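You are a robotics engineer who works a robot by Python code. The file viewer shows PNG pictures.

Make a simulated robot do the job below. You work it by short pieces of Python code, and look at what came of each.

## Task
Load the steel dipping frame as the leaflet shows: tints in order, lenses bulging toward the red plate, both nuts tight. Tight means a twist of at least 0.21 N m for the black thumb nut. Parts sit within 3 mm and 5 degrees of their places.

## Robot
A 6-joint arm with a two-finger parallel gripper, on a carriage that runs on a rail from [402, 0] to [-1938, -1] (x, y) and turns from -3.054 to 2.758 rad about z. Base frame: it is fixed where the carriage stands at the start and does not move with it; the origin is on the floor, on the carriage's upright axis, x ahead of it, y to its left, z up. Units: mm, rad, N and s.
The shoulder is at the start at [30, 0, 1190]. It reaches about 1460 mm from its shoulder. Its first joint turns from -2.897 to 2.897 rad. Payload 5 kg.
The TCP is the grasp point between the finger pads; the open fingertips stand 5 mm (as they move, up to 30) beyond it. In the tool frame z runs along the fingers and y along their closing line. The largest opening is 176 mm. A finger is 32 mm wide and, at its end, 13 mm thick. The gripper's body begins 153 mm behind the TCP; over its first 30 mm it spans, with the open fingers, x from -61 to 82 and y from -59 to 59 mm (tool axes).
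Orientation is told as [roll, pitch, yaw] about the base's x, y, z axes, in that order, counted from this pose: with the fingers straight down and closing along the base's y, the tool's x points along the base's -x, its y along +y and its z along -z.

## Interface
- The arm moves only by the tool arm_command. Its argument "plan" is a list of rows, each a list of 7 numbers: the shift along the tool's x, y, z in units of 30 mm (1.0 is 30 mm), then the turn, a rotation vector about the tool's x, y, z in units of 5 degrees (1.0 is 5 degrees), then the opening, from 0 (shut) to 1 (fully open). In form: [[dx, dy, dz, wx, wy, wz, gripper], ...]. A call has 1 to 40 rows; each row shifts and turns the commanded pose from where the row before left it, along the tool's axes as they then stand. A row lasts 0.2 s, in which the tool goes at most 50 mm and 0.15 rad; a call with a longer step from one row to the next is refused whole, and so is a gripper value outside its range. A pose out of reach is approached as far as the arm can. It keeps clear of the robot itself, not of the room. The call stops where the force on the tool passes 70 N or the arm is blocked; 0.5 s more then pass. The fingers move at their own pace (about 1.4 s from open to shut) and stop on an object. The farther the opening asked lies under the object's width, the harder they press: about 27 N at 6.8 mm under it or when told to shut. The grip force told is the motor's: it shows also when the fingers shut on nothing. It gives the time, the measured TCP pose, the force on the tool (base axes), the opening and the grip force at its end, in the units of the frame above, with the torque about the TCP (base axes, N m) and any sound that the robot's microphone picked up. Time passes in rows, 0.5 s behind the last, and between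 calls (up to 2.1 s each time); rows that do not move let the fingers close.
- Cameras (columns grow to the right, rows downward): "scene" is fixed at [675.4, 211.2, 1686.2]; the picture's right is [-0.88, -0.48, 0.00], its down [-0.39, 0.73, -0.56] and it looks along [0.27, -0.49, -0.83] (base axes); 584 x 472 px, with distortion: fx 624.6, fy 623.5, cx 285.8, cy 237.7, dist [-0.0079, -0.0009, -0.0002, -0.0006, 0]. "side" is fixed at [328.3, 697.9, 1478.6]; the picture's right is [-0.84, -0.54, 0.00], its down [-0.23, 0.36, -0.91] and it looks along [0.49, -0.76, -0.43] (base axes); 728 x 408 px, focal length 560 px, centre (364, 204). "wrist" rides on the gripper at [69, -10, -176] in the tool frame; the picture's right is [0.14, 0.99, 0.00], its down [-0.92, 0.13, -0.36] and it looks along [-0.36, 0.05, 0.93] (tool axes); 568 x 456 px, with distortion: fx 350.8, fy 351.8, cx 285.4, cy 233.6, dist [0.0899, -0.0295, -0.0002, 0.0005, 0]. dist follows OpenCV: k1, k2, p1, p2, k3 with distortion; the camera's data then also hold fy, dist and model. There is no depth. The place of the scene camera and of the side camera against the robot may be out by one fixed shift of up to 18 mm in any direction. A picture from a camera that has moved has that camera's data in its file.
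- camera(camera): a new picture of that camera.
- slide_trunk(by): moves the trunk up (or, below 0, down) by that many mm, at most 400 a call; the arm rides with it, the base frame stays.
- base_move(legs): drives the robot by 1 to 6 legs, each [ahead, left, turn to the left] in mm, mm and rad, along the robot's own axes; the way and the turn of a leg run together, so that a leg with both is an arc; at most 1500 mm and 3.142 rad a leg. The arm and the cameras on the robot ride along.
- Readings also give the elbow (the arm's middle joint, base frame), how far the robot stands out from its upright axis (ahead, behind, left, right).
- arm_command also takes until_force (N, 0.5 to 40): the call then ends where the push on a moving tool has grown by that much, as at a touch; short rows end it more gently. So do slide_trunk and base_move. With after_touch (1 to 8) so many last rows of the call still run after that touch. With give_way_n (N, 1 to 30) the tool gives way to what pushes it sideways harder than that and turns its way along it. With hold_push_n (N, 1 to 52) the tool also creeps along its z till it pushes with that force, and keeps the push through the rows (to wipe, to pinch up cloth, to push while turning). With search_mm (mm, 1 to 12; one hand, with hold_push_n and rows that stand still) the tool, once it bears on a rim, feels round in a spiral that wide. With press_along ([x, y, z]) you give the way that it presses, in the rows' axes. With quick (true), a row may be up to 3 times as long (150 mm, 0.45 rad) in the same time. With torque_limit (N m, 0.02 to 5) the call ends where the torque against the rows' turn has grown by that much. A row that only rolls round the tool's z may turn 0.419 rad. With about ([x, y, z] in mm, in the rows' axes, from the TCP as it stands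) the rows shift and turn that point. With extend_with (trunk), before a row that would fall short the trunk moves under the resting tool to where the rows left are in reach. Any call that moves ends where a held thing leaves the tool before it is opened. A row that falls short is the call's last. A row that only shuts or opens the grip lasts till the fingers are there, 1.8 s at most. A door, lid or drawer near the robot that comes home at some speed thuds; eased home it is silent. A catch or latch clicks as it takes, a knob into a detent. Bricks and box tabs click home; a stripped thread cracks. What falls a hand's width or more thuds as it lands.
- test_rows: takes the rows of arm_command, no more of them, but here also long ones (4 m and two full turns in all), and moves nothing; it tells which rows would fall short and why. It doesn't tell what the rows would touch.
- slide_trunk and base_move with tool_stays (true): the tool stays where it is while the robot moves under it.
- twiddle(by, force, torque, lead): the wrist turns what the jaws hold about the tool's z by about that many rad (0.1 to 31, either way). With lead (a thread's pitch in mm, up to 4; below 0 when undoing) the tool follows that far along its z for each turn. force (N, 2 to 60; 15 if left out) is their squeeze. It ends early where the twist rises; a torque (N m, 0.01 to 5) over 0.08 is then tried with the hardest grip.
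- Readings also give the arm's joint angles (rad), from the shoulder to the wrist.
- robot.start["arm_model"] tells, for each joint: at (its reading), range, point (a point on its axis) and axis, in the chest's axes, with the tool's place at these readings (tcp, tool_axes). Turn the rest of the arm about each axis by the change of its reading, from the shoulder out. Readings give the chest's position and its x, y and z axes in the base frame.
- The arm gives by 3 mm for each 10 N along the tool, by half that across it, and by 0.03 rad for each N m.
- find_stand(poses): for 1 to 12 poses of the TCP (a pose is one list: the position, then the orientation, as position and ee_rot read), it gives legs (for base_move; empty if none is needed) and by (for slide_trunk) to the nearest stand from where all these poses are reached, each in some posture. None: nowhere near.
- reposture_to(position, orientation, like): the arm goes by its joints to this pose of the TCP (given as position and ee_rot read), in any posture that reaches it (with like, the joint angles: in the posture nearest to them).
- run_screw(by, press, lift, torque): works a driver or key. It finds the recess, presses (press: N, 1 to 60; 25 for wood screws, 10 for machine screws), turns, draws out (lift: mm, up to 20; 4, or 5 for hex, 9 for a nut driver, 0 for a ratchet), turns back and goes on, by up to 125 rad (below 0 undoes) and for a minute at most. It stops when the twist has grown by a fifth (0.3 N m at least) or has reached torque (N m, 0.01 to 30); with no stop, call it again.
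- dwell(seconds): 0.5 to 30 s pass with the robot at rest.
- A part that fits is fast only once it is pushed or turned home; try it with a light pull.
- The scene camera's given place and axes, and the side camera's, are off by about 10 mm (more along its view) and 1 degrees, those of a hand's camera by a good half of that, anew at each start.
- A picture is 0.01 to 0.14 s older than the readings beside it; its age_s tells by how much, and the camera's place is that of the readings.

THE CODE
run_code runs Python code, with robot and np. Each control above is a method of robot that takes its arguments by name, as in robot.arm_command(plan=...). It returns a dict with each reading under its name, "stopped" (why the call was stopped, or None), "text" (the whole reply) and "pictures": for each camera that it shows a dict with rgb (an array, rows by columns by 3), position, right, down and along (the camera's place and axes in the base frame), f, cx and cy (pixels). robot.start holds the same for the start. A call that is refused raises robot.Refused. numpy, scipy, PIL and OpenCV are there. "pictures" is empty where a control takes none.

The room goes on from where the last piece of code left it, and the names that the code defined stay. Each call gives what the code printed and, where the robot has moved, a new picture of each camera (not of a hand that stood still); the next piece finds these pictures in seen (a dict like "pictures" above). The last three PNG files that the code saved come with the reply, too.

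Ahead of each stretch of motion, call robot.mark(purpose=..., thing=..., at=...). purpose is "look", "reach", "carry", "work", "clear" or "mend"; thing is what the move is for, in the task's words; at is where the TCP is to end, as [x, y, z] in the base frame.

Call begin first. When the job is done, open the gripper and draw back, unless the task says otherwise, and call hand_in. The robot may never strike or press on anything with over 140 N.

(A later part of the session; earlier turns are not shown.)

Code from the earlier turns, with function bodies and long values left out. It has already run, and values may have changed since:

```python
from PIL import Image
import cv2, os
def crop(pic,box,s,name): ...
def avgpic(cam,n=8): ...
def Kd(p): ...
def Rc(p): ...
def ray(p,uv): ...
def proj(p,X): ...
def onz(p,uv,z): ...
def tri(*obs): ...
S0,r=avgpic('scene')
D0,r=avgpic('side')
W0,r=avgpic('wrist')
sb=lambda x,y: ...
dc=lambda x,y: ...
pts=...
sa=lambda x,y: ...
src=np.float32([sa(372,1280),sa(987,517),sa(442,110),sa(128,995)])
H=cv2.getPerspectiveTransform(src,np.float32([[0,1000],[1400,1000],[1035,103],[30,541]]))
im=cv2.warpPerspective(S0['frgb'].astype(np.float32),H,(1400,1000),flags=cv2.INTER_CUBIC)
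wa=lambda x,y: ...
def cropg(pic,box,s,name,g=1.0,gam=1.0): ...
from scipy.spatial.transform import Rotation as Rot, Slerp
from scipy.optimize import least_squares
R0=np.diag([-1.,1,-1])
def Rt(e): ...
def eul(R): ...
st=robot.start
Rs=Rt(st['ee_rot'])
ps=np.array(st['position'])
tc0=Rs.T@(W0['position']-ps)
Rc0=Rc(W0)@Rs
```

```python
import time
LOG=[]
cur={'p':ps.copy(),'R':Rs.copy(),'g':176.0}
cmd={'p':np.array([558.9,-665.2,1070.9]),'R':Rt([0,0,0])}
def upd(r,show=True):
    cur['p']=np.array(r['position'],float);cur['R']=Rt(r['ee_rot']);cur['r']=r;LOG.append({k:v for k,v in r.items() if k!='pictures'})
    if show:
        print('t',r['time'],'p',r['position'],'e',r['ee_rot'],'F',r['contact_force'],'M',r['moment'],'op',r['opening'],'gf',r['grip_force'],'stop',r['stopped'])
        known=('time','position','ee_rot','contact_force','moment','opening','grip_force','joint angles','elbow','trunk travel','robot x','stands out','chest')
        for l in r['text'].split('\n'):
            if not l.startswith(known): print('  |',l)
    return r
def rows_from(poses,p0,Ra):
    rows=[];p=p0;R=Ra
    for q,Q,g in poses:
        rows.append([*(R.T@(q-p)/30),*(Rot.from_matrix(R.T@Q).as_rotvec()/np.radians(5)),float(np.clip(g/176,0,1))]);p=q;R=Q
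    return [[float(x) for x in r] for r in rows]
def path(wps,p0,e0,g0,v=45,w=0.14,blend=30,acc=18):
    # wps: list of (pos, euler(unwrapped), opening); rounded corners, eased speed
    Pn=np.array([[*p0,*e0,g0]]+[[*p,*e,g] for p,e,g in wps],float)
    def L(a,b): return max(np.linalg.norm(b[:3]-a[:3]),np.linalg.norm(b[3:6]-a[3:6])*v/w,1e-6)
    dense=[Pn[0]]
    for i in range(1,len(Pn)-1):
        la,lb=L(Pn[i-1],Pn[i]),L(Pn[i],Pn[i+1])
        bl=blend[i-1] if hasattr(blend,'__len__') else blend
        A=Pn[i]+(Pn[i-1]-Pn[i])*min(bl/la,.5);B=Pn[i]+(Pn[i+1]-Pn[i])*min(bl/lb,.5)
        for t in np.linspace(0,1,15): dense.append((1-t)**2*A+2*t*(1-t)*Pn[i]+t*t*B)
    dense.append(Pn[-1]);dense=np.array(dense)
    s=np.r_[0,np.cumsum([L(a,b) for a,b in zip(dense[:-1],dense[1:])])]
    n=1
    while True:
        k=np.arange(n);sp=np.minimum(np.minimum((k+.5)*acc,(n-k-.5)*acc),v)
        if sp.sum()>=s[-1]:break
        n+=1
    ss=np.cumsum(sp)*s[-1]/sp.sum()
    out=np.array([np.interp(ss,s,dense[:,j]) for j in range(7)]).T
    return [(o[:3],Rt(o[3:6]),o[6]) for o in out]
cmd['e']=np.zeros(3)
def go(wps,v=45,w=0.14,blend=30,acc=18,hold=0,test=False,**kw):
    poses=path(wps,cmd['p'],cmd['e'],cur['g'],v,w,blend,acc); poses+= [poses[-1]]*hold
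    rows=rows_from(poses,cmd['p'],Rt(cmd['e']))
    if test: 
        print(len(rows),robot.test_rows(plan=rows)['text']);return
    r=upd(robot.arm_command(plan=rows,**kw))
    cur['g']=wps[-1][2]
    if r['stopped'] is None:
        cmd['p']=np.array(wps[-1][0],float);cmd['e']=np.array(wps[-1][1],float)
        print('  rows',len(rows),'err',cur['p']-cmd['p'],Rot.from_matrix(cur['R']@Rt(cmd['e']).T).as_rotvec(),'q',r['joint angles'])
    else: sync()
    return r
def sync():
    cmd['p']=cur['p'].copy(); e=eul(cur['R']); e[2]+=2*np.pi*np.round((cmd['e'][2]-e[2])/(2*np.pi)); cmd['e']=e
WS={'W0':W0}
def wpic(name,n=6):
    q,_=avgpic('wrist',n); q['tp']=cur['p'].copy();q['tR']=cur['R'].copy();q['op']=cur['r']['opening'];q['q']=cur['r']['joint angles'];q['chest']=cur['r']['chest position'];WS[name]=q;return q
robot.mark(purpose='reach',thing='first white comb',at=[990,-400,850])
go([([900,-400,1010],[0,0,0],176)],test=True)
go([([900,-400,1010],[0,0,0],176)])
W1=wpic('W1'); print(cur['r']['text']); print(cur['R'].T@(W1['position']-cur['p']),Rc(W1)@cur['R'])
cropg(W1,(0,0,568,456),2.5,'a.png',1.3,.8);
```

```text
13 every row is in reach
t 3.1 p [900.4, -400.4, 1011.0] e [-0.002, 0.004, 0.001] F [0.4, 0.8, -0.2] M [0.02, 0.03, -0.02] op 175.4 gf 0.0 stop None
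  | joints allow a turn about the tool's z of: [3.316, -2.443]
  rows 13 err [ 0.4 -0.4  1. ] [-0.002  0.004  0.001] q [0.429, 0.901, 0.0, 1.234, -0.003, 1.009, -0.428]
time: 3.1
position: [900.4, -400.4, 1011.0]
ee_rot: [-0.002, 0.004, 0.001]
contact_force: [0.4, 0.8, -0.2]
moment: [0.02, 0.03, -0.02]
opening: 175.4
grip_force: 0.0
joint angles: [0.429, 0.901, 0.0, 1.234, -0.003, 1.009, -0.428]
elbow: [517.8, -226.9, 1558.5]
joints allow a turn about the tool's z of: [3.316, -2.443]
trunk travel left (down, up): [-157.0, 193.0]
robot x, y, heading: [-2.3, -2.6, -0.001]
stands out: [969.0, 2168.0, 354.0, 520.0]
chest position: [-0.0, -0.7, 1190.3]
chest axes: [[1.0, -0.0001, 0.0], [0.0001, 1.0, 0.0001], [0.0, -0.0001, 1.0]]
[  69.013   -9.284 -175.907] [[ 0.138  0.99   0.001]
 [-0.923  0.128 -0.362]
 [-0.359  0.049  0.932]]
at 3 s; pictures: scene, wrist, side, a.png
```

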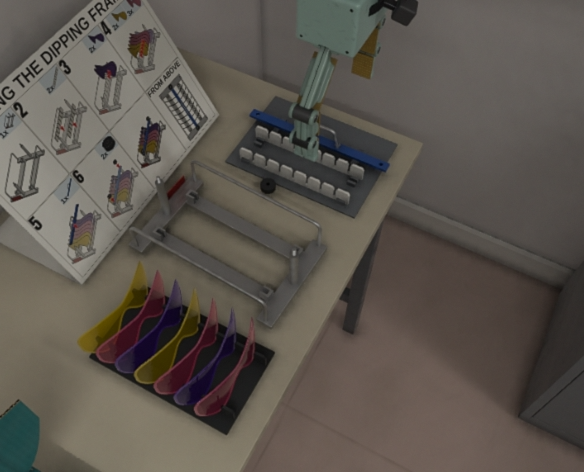

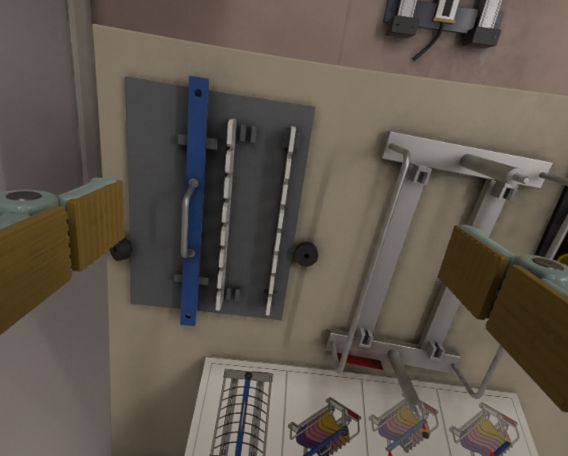

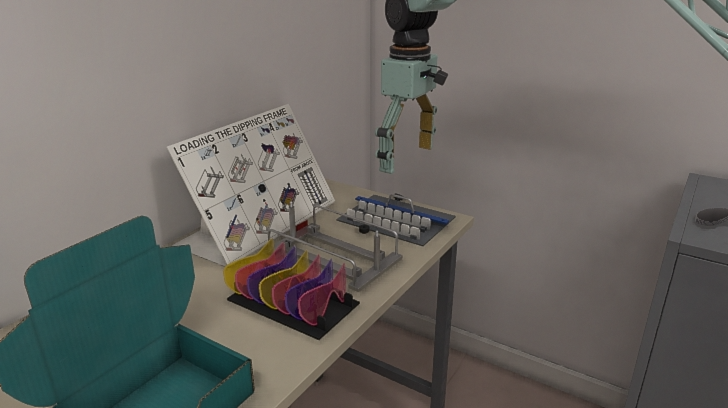

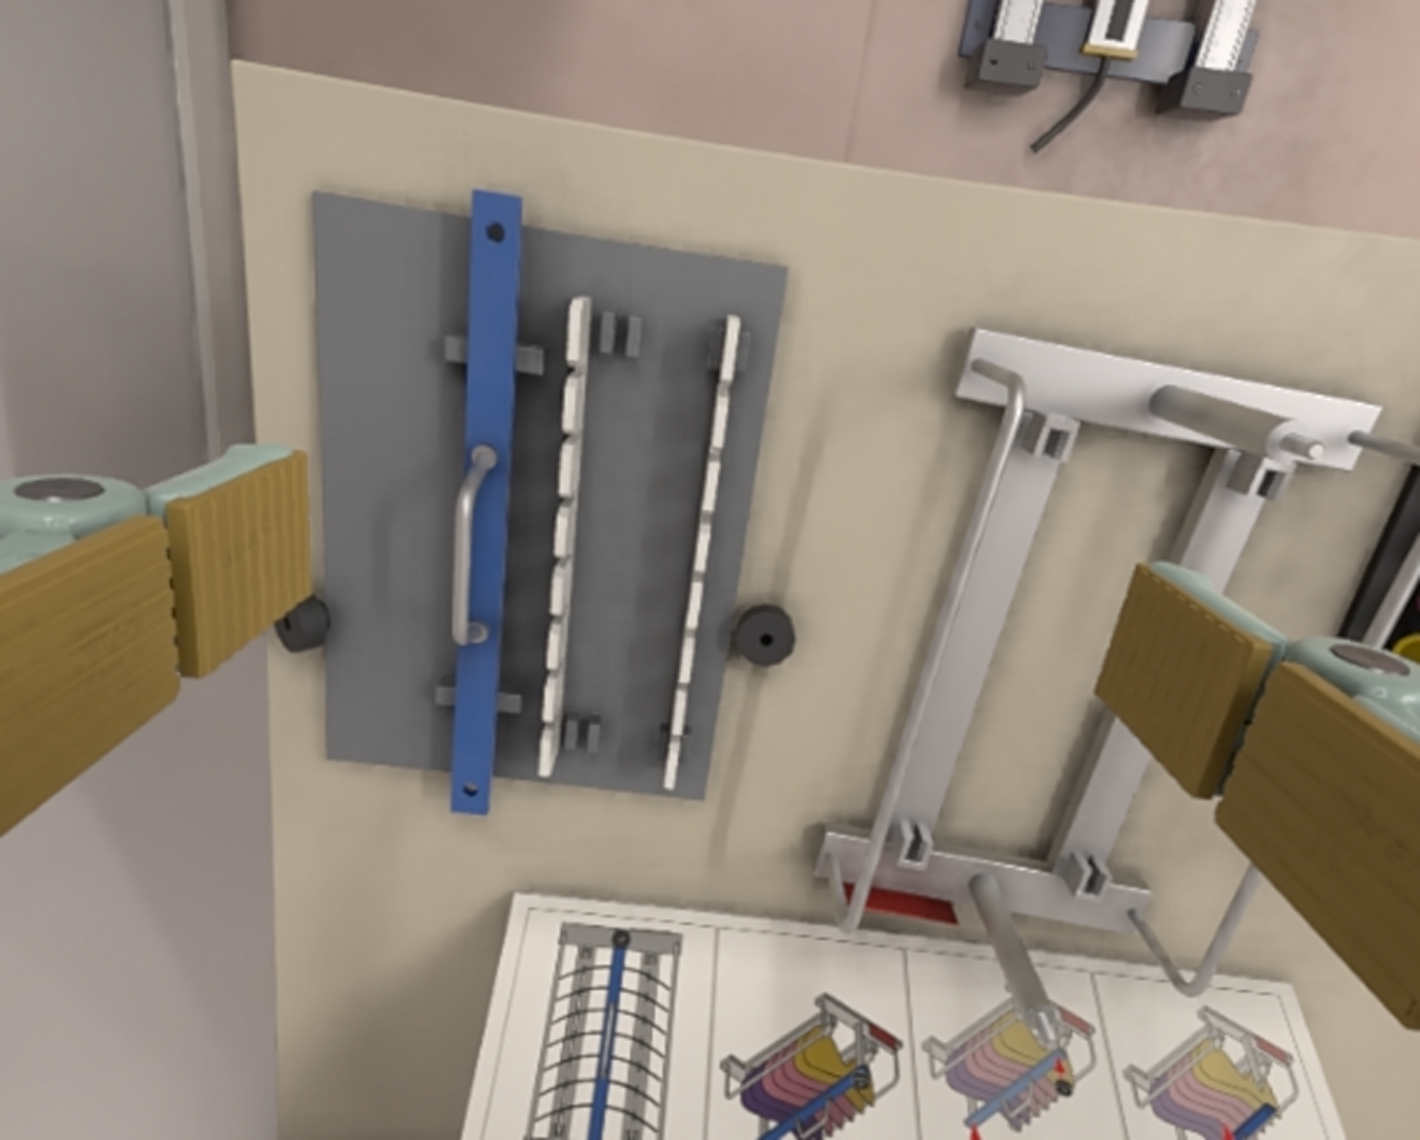

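```python
S1,_=avgpic('scene');D1,_=avgpic('side')
def patches(pic,d,name,h=10,s=12,cols=6,g=1.4,gam=.8):
    tiles=[]
    a=pic['frgb'].astype(np.float32)
    for k,(u,v) in d.items():
        n=2*h*s
        M=np.float32([[1/s,0,u-h+.5/s],[0,1/s,v-h+.5/s]])
        t=cv2.warpAffine(a,M,(n,n),flags=cv2.INTER_CUBIC|cv2.WARP_INVERSE_MAP)
        t=np.ascontiguousarray((255*np.clip(t*g/255,0,1)**gam).astype(np.uint8))
        c=h*s
        for a1,a2 in (((c-14,c),(c-4,c)),((c+4,c),(c+14,c)),((c,c-14),(c,c-4)),((c,c+4),(c,c+14))): cv2.line(t,a1,a2,(0,255,0),1)
        cv2.putText(t,k,(3,14),0,.5,(255,0,0),1);t[-1]=0;t[:,-1]=0
        tiles.append(t)
    while len(tiles)%cols: tiles.append(np.zeros_like(tiles[0]))
    im=np.vstack([np.hstack(tiles[i:i+cols]) for i in range(0,len(tiles),cols)])
    if name: Image.fromarray(im).save(name)
    return im
def un(box,s): return lambda x,y:(box[0]+(x+.5)/s-.5,box[1]+(y+.5)/s-.5)
f=un((0,0),2.5)
OB={}
OB['W1']={k:f(*v) for k,v in dict(tab=(232,60),matNR=(313,191),matNL=(788,267),matFL=(704,799),matFR=(326,758),holeN=(495,232),holeF=(471,789),nut1=(766,639),frNR=(974,327),frNL=(1381,406),postN=(1315,450),postF=(1050,1032),leafBR=(514,894),leafBL=(1290,984),cable=(1034,149)).items()}
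f=un((0,0),2.4)
OB['W0']={k:wa(*v) for k,v in dict(tab=(152,82),matNL=(699,246),matNR=(213,185),holeN=(416,255),nut1=(642,592),frNR=(908,322)).items()};OB['W0']['cable']=f(1091,429)
f=un((220,90),7)
OB['S']={k:f(*v) for k,v in dict(matNR=(1243,381),matNL=(941,896),matFL=(37,499),matFR=(389,42),holeN=(1128,520),holeF=(265,169),nut1=(336,657)).items()}
OB['S'].update(tab=(423,145),frNR=sb(866,668),frNL=sb(645,980),postN=sb(737,680),postF=sb(194,392),leafBR=sa(987,517),leafBL=sa(372,1280))
f=un((215,185),5.5)
OB['D']={k:f(*v) for k,v in dict(matNR=(1324,173),matNL=(1144,332),matFL=(666,191),matFR=(872,54),holeN=(1252,192),holeF=(795,73),nut1=(820,231),frNR=(1031,388),frNL=(789,568),postN=(891,254),postF=(421,100)).items()}
OB['D'].update(tab=(474,217),leafBR=dc(742,440))
Image.fromarray(np.vstack([patches(W1,OB['W1'],None),patches(W0,OB['W0'],None)])).save('a.png')
patches(S0,OB['S'],'b.png');patches(D0,OB['D'],'c.png');
```

```text
at 3 s; pictures: a.png, b.png, c.png
```

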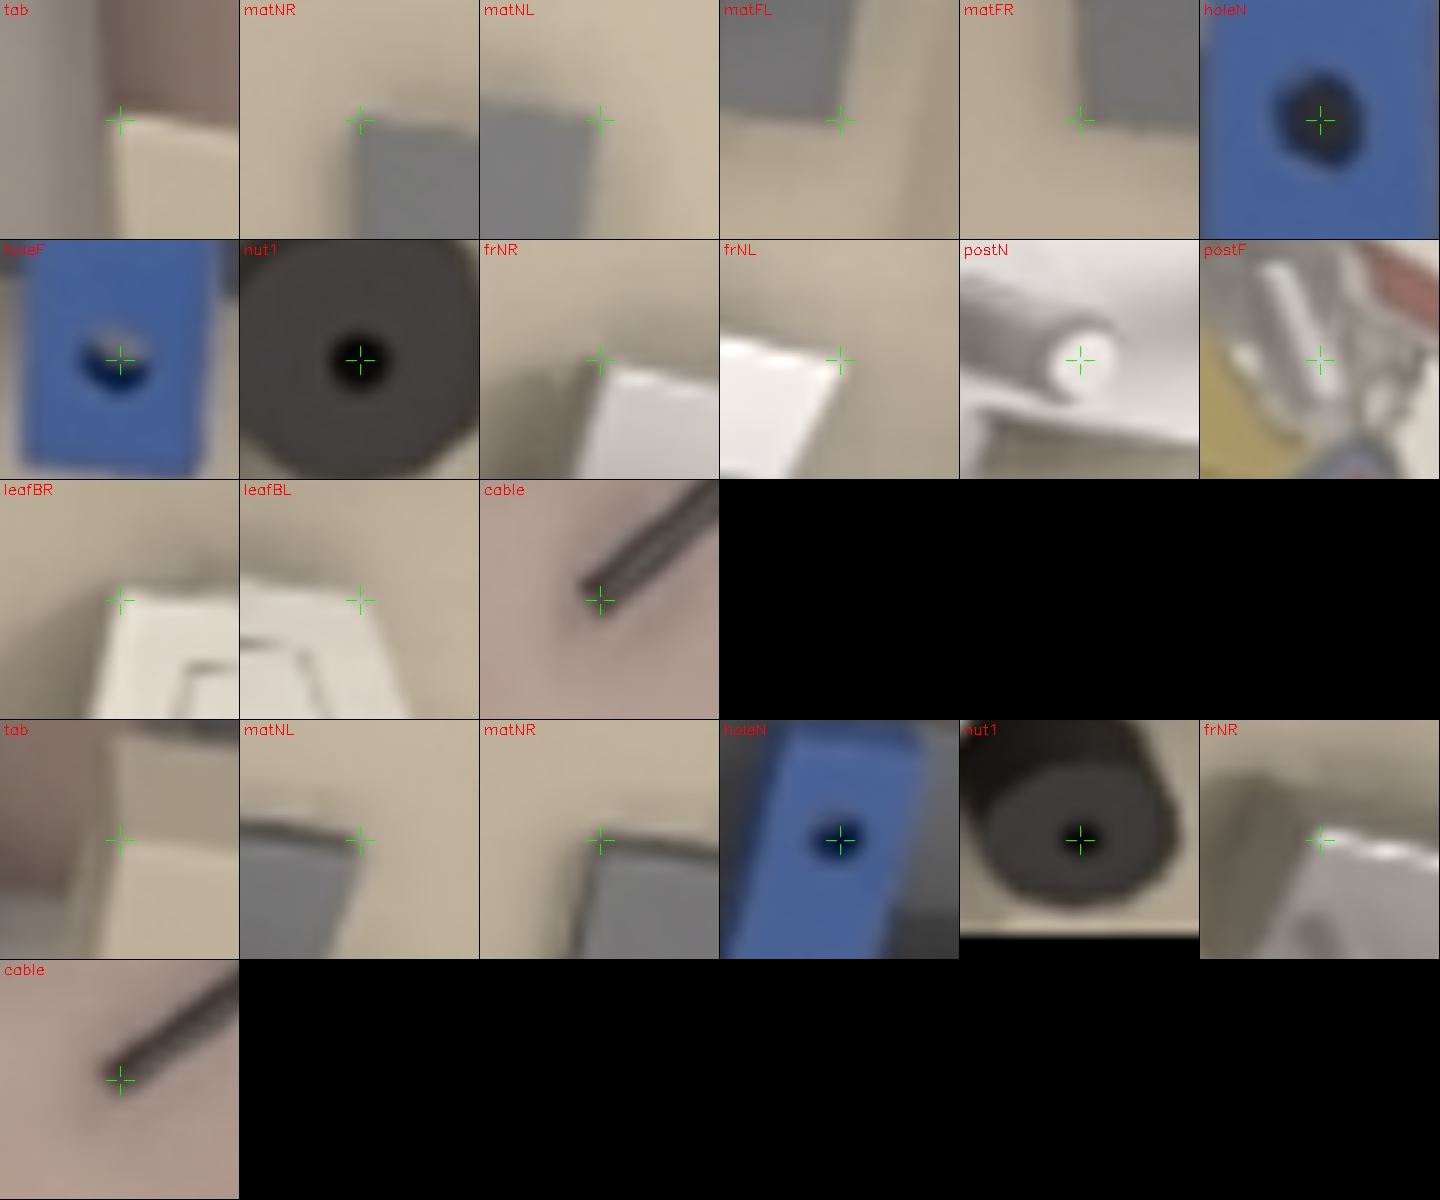

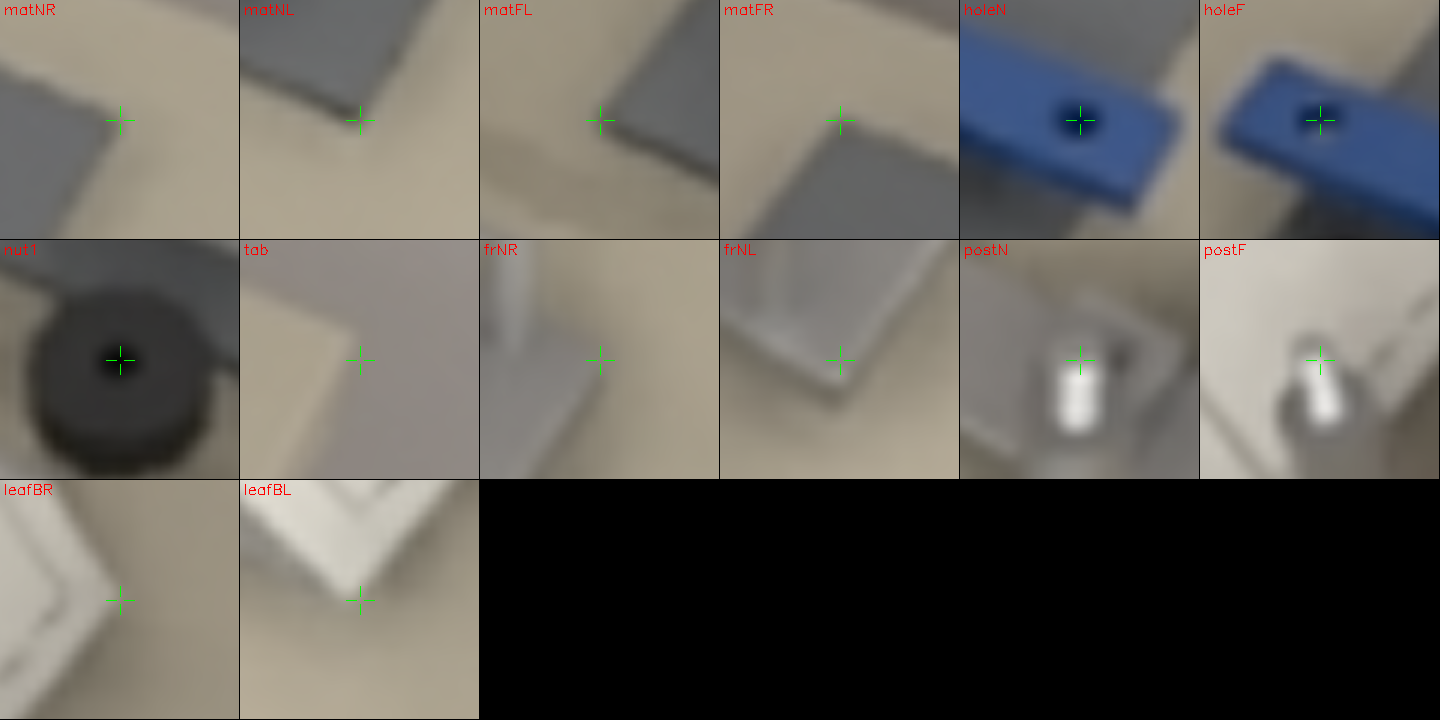

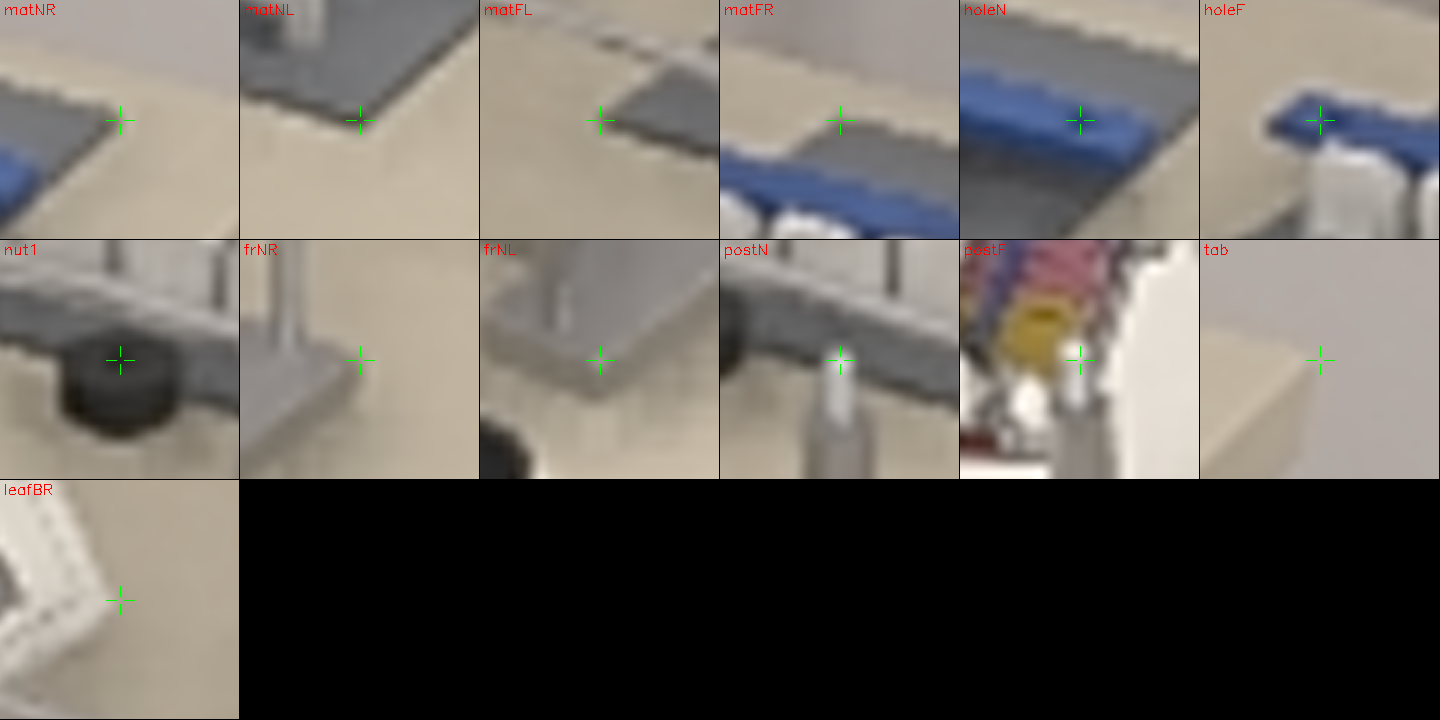

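```python
def adj(v,s=12,**k):
    for n,(a,b) in k.items(): OB[v][n]=(OB[v][n][0]+a/s,OB[v][n][1]+b/s)
adj('W1',tab=(-5,-6),matNR=(-4,-2),matNL=(2,-5),matFL=(0,3),matFR=(2,5),frNR=(9,3),frNL=(6,0),postN=(4,4),postF=(8,30),leafBR=(-3,-8),leafBL=(2,-6),cable=(-3,1))
adj('W0',matNL=(0,6),matNR=(-1,5),holeN=(-2,0),nut1=(2,-1),frNR=(-2,-6),cable=(-3,1))
adj('S',matNL=(0,-2),holeN=(-2,0),tab=(0,-26),frNL=(2,22),frNR=(3,0),postN=(0,-5),postF=(-8,-12),leafBL=(-6,5))
adj('D',nut1=(0,-3),postF=(-7,-14),postN=(-1,-6),tab=(-3,0),frNL=(-3,6))
PIC={'S':S0,'D':D0}
TC0=np.array([69,-10.1,-176.]);RC0=Rot.from_matrix((Rc0+Rc(W1)@W1['tR'])/2).as_matrix()
def corr(p,d):
    # d: shift (camera axes) and rotation vector (camera axes)
    R=Rc(p);q=dict(p);q['position']=np.array(p['position'])+R.T@d[:3]
    R2=Rot.from_rotvec(d[3:6]).as_matrix()@R;q['right'],q['down'],q['along']=R2;return q
def toolcam(d):
    p={k:W0[k] for k in('f','fy','cx','cy','dist')};p['position']=TC0;p['right'],p['down'],p['along']=RC0;return corr(p,d)
f=un((0,0),2.5)
FO={'Lp':f(306,452),'Lm':f(310,593),'Rp':f(1139,564),'Rm':f(1096,690)}
patches(W1,FO,'a.png',cols=4,s=16)
cropg(S1,(280,0,430,175),7,'b.png',1.5,.8);cropg(D1,(365,40,460,185),8,'c.png',1.4,.8)
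FING=[(FO['Lp'],1,-1),(FO['Lm'],-1,-1),(FO['Rp'],1,1),(FO['Rm'],-1,1)]
TOBS=[]
XP={}
SIG={}
def BA(verbose=True):
    global CAL,XP
    names=sorted({k for v in OB for k in OB[v] if sum(k in OB[u] for u in OB)>=2})
    wv=[v for v in OB if v not in PIC]
    getp=lambda v:PIC[v] if v in PIC else WS[v]
    X0=[XP[k] if k in XP else tri(*[(getp(v),OB[v][k]) for v in OB if k in OB[v]])[0] for k in names]
    x0=np.r_[np.zeros(18),16,5,np.zeros(6*len(wv)),np.ravel(X0)]
    def cams(x):
        c={'S':corr(S0,x[0:6]),'D':corr(D0,x[6:12])}
        for i,v in enumerate(wv): c[v]=corr(WS[v],x[12:18]+x[20+6*i:26+6*i])
        return c
    def res(x,rep=False):
        c=cams(x);X=dict(zip(names,x[20+6*len(wv):].reshape(-1,3)));r=[]
        for v in OB:
            ks=[k for k in OB[v] if k in X]
            e=proj(c[v],[X[k] for k in ks])-np.array([OB[v][k] for k in ks]);r+=list((e/np.array([SIG.get((v,k),SIG.get(k,.35)) for k in ks])[:,None]).ravel())
            if rep: print(v,'rms %.2f'%np.sqrt((e**2).mean()),{k:np.round(a,1).tolist() for k,a in zip(ks,e) if np.abs(a).max()>.6})
        tcm=toolcam(x[12:18])
        e=proj(tcm,[[a*x[18],b*87.85,x[19]] for _,a,b in FING])-np.array([u for u,_,_ in FING]);r+=list(e.ravel()/.5)
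        if rep:print('fing',e.ravel())
        for v,Pw,uv in TOBS:
            e=proj(c[v],Pw)[0]-uv;r+=list(e/.7)
            if rep:print(v,e)
        for i in(0,6): r+=list(x[i:i+3]/15)+list(x[i+3:i+6]/.017)
        r+=list(x[12:15]/4)+list(x[15:18]/.008)+[(x[18]-16)/.7,(x[19]-5)/.7]
        for i in range(len(wv)): r+=list(x[20+6*i:23+6*i]/.25)+list(x[23+6*i:26+6*i]/.0006)
        for grp in (['matNR','matNL','matFL','matFR'],['holeN','holeF'],['frNR','frNL'],['postN','postF'],['leafBR','leafBL']):
            z=np.array([X[k][2] for k in grp]);r+=list((z-z.mean())/.3)
        return np.array(r)
    s=least_squares(res,x0,loss='soft_l1',f_scale=2,x_scale='jac');x=s.x
    sd=np.sqrt(np.diag(np.linalg.pinv(s.jac.T@s.jac,rcond=1e-15)))
    CAL=x[:20].copy();XP=dict(zip(names,x[20+6*len(wv):].reshape(-1,3)))
    if verbose:
        res(x,True);print('S',x[:6],'\nD',x[6:12],'\nW',x[12:15],x[15:18]*1000,'+-',sd[12:15],sd[15:18]*1000,x[18:20])
        for i,v in enumerate(wv):print(v,x[20+6*i:23+6*i],x[23+6*i:26+6*i]*1000)
        for k,a in zip(names,sd[20+6*len(wv):].reshape(-1,3)):print(k,np.round(XP[k],1),np.round(a,1))
    return cams(x)
SIG.update(postF=1.,cable=.6,leafBL=.6,leafBR=.6,frNR=.5,frNL=.5)
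C=BA()
```

```text
W1 rms 0.20 {'postF': [0.1, 0.7]}
W0 rms 0.14 {}
S rms 0.26 {'postF': [0.7, 0.4]}
D rms 0.28 {'holeF': [0.9, -0.1]}
fing [-0.038  0.012  0.104 -0.357 -0.062 -0.109 -0.015  0.494]
S [16.224 12.922 -1.542  0.026 -0.004  0.006] 
D [14.358 10.489 -0.331  0.001 -0.001 -0.002] 
W [-1.584  1.297  1.78 ] [-1.575 -3.22  -0.621] +- [0.59  0.572 0.702] [2.58  2.505 1.324] [15.452  4.933]
W1 [-0.065  0.044  0.007] [ 0.035  0.109 -0.029]
W0 [ 0.064 -0.035 -0.007] [-0.051 -0.12   0.171]
cable [682.3 -46.9  -0.4] [3.1 4.4 9.1]
frNL [ 861.1 -129.2  808.6] [0.8 1.2 1.5]
frNR [ 851.2 -299.6  808.5] [0.8 0.8 1.5]
holeF [1094.  -492.9  819.9] [1.2 0.8 1.3]
holeN [ 842.1 -493.8  820. ] [0.7 0.6 1.2]
leafBL [1162.4  -51.3  802.8] [1.6 1.4 1.8]
leafBR [1166.4 -471.4  802.8] [1.8 1.2 1.8]
matFL [1097.6 -378.9  800.5] [1.1 0.8 1.3]
matFR [1098.5 -568.6  800.5] [1.3 1.  1.3]
matNL [ 838.1 -379.3  800.5] [0.7 0.7 1.3]
matNR [ 838.7 -568.7  800.4] [0.8 0.7 1.2]
nut1 [ 998.5 -363.1  813.6] [0.9 0.7 1.5]
postF [1119.4 -230.1  905.1] [1.5 1.2 1.4]
postN [ 869.8 -215.1  905.2] [0.6 1.  1.3]
tab [ 798.7 -598.4  795.5] [0.8 0.7 1.2]
at 3 s; pictures: a.png, b.png, c.png
```

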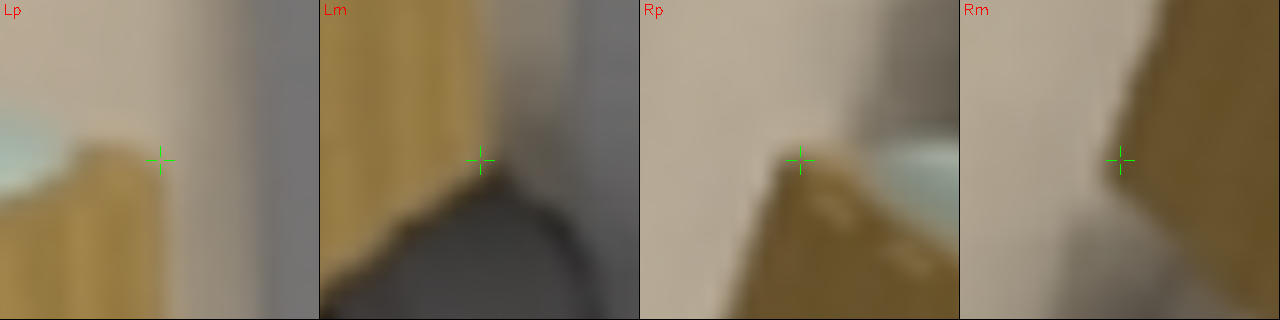

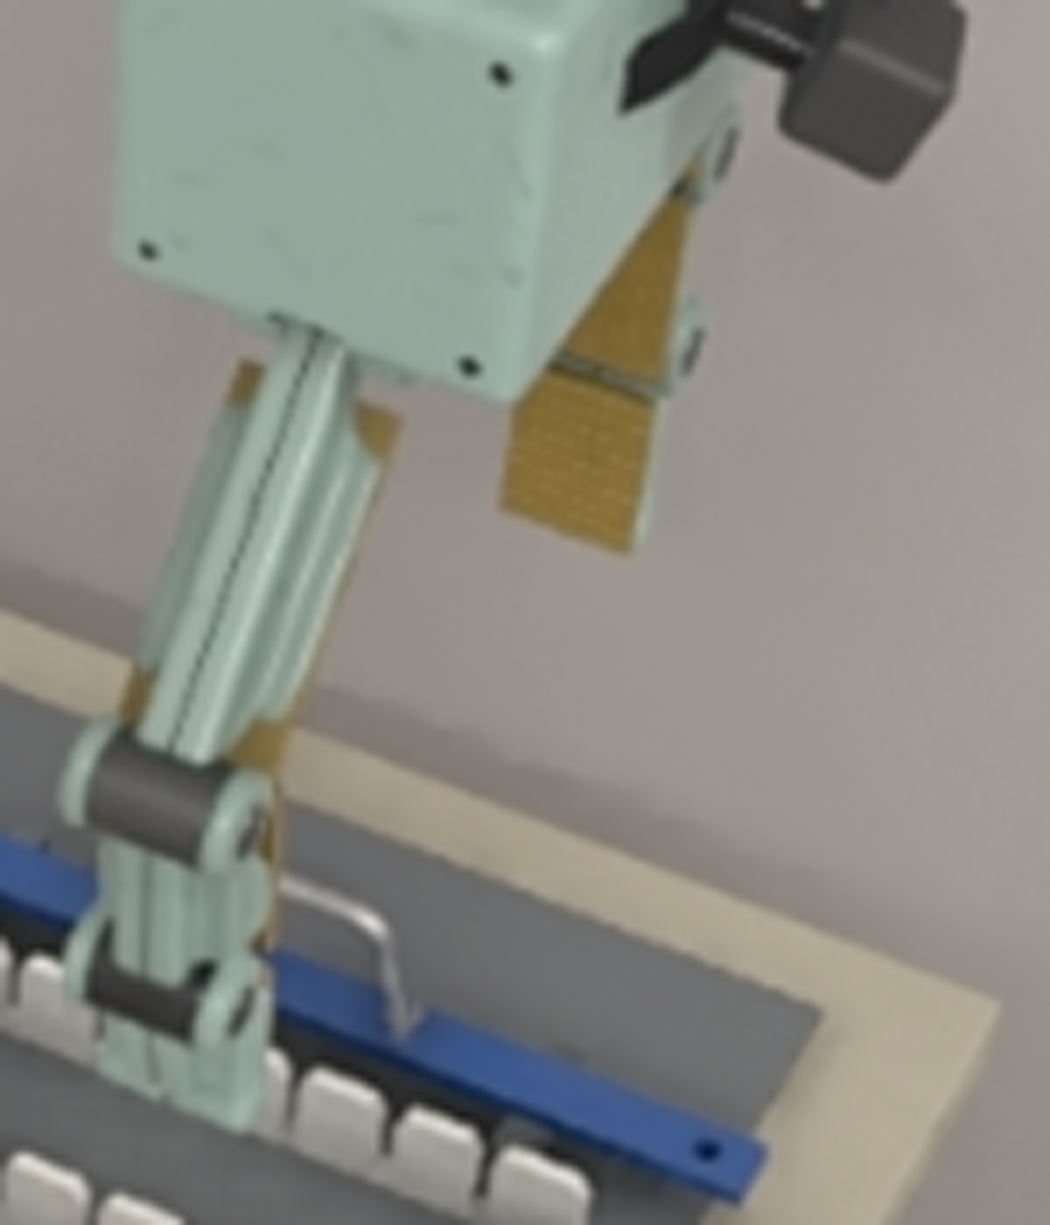

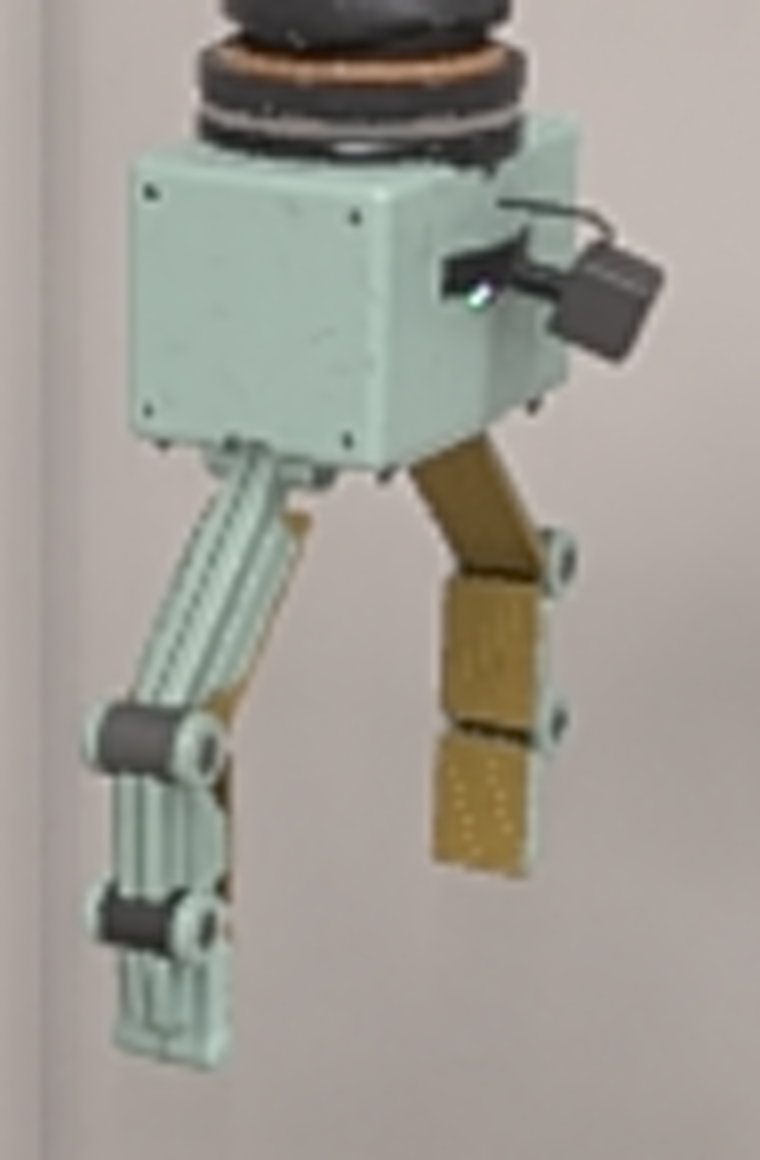

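```python
def tpose(p):
    R=Rc(p).T@RC0; return np.array(p['position'])-R@TC0,R
print(tpose(W0)[0],eul(tpose(W0)[1]),tpose(W1)[0],eul(tpose(W1)[1]))
A=np.array
FING=[(A(FO['Lp'])+A([2,-5])/16,1,-1),(A(FO['Lm'])+A([6,3])/16,-1,-1),(A(FO['Rp'])+A([-17,-10])/16,1,1),(A(FO['Rm'])+A([-20,10])/16,-1,1)]
p1,R1=tpose(W1);p0_,R0_=tpose(W0)
f=un((280,0),7);g=un((365,40),8);h=un((550,0),8)
TOBS=[('S',p1+R1@[16,-88,5],A(f(632,555))),('S',p1+R1@[-16,-88,5],A(f(499,507))),('D',p1+R1@[16,-88,5],A(g(524,879))),('D',p1+R1@[-16,-88,5],A(g(432,860))),('D',p0_+R0_@[16,-88,5],A(h(429,973)))]
C=BA()
def ortho(p,xr,yr,z,s,g=1.3,gam=.8,grid=10,name=None):
    # image: columns = +y, rows = +x
    ys=np.arange(yr[0],yr[1],1/s);xs=np.arange(xr[0],xr[1],1/s)
    Y,X=np.meshgrid(ys,xs);uv=fproj(p,np.c_[X.ravel(),Y.ravel(),np.full(X.size,z)]).reshape(*X.shape,2).astype(np.float32)
    t=cv2.remap(p['frgb'].astype(np.float32),uv[...,0],uv[...,1],cv2.INTER_CUBIC)
    t=np.ascontiguousarray((255*np.clip(t*g/255,0,1)**gam).astype(np.uint8))
    if name:Image.fromarray(t).save(name)
    return t
def fproj(p,X):
    K,d=Kd(p);Xc=(np.atleast_2d(np.array(X,float))-p['position'])@Rc(p).T
    x=Xc[:,0]/Xc[:,2];y=Xc[:,1]/Xc[:,2];r2=x*x+y*y;k=1+d[0]*r2+d[1]*r2*r2
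    return np.c_[K[0,0]*(x*k+2*d[2]*x*y+d[3]*(r2+2*x*x))+K[0,2],K[1,1]*(y*k+d[2]*(r2+2*y*y)+2*d[3]*x*y)+K[1,2]]
Image.fromarray(np.vstack([cropg(W1,(375,125,555,210),8,None,1.3),cropg(W1,(310,315,490,400),8,None,1.3)])).save('a.png')
cropg(W1,(165,105,325,330),6,'b.png',1.3,.8)
Image.fromarray(np.hstack([cropg(S0,(125,155,215,260),8,None,1.7),cropg(S0,(245,220,335,325),8,None,1.7)])).save('c.png')
```

```text
[ 559.49  -665.213 1071.146] [ 0.001 -0.001  0.001] [ 900.462 -399.525 1010.938] [-0.002  0.004  0.001]
W1 rms 0.20 {'postF': [0.1, 0.7]}
W0 rms 0.14 {}
S rms 0.24 {'postF': [0.6, 0.4]}
D rms 0.29 {'holeF': [1.0, -0.1]}
fing [ 0.08  -0.101 -0.02  -0.145 -0.063  0.05  -0.034  0.188]
S [-0.095  0.22 ]
S [0.091 0.137]
D [-0.13  -0.327]
D [-0.186 -0.257]
D [ 0.245 -0.184]
S [16.186 14.064 -2.382  0.024 -0.004  0.007] 
D [13.919 10.185 -3.326  0.    -0.001 -0.   ] 
W [-1.185  1.336  0.853] [-1.48  -2.58  -0.232] +- [0.557 0.535 0.599] [2.157 2.338 1.233] [15.755  4.834]
W1 [-0.05   0.049 -0.005] [ 0.038  0.08  -0.049]
W0 [ 0.06  -0.033 -0.01 ] [-0.044 -0.117  0.166]
cable [682.1 -47.3   0. ] [2.7 4.3 9. ]
frNL [ 860.8 -128.9  809.1] [0.8 1.  1.2]
frNR [ 850.9 -299.4  809. ] [0.7 0.7 1.2]
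holeF [1093.9 -492.8  820.7] [1.1 0.8 1. ]
holeN [ 841.8 -493.7  820.8] [0.6 0.6 1. ]
leafBL [1162.1  -51.   803.4] [1.5 1.4 1.7]
leafBR [1166.4 -471.3  803.5] [1.7 1.2 1.7]
matFL [1097.4 -378.7  801.3] [1.  0.7 1. ]
matFR [1098.5 -568.6  801.2] [1.2 1.  1. ]
matNL [ 837.8 -379.2  801.2] [0.6 0.6 1. ]
matNR [ 838.4 -568.7  801.2] [0.7 0.7 0.9]
nut1 [ 998.3 -362.9  814.3] [0.8 0.6 1.2]
postF [1119.3 -229.8  905.7] [1.4 1.1 1.1]
postN [ 869.5 -214.8  905.8] [0.5 0.8 1. ]
tab [ 798.4 -598.3  796.4] [0.7 0.7 0.9]
at 3 s; pictures: a.png, b.png, c.png
```

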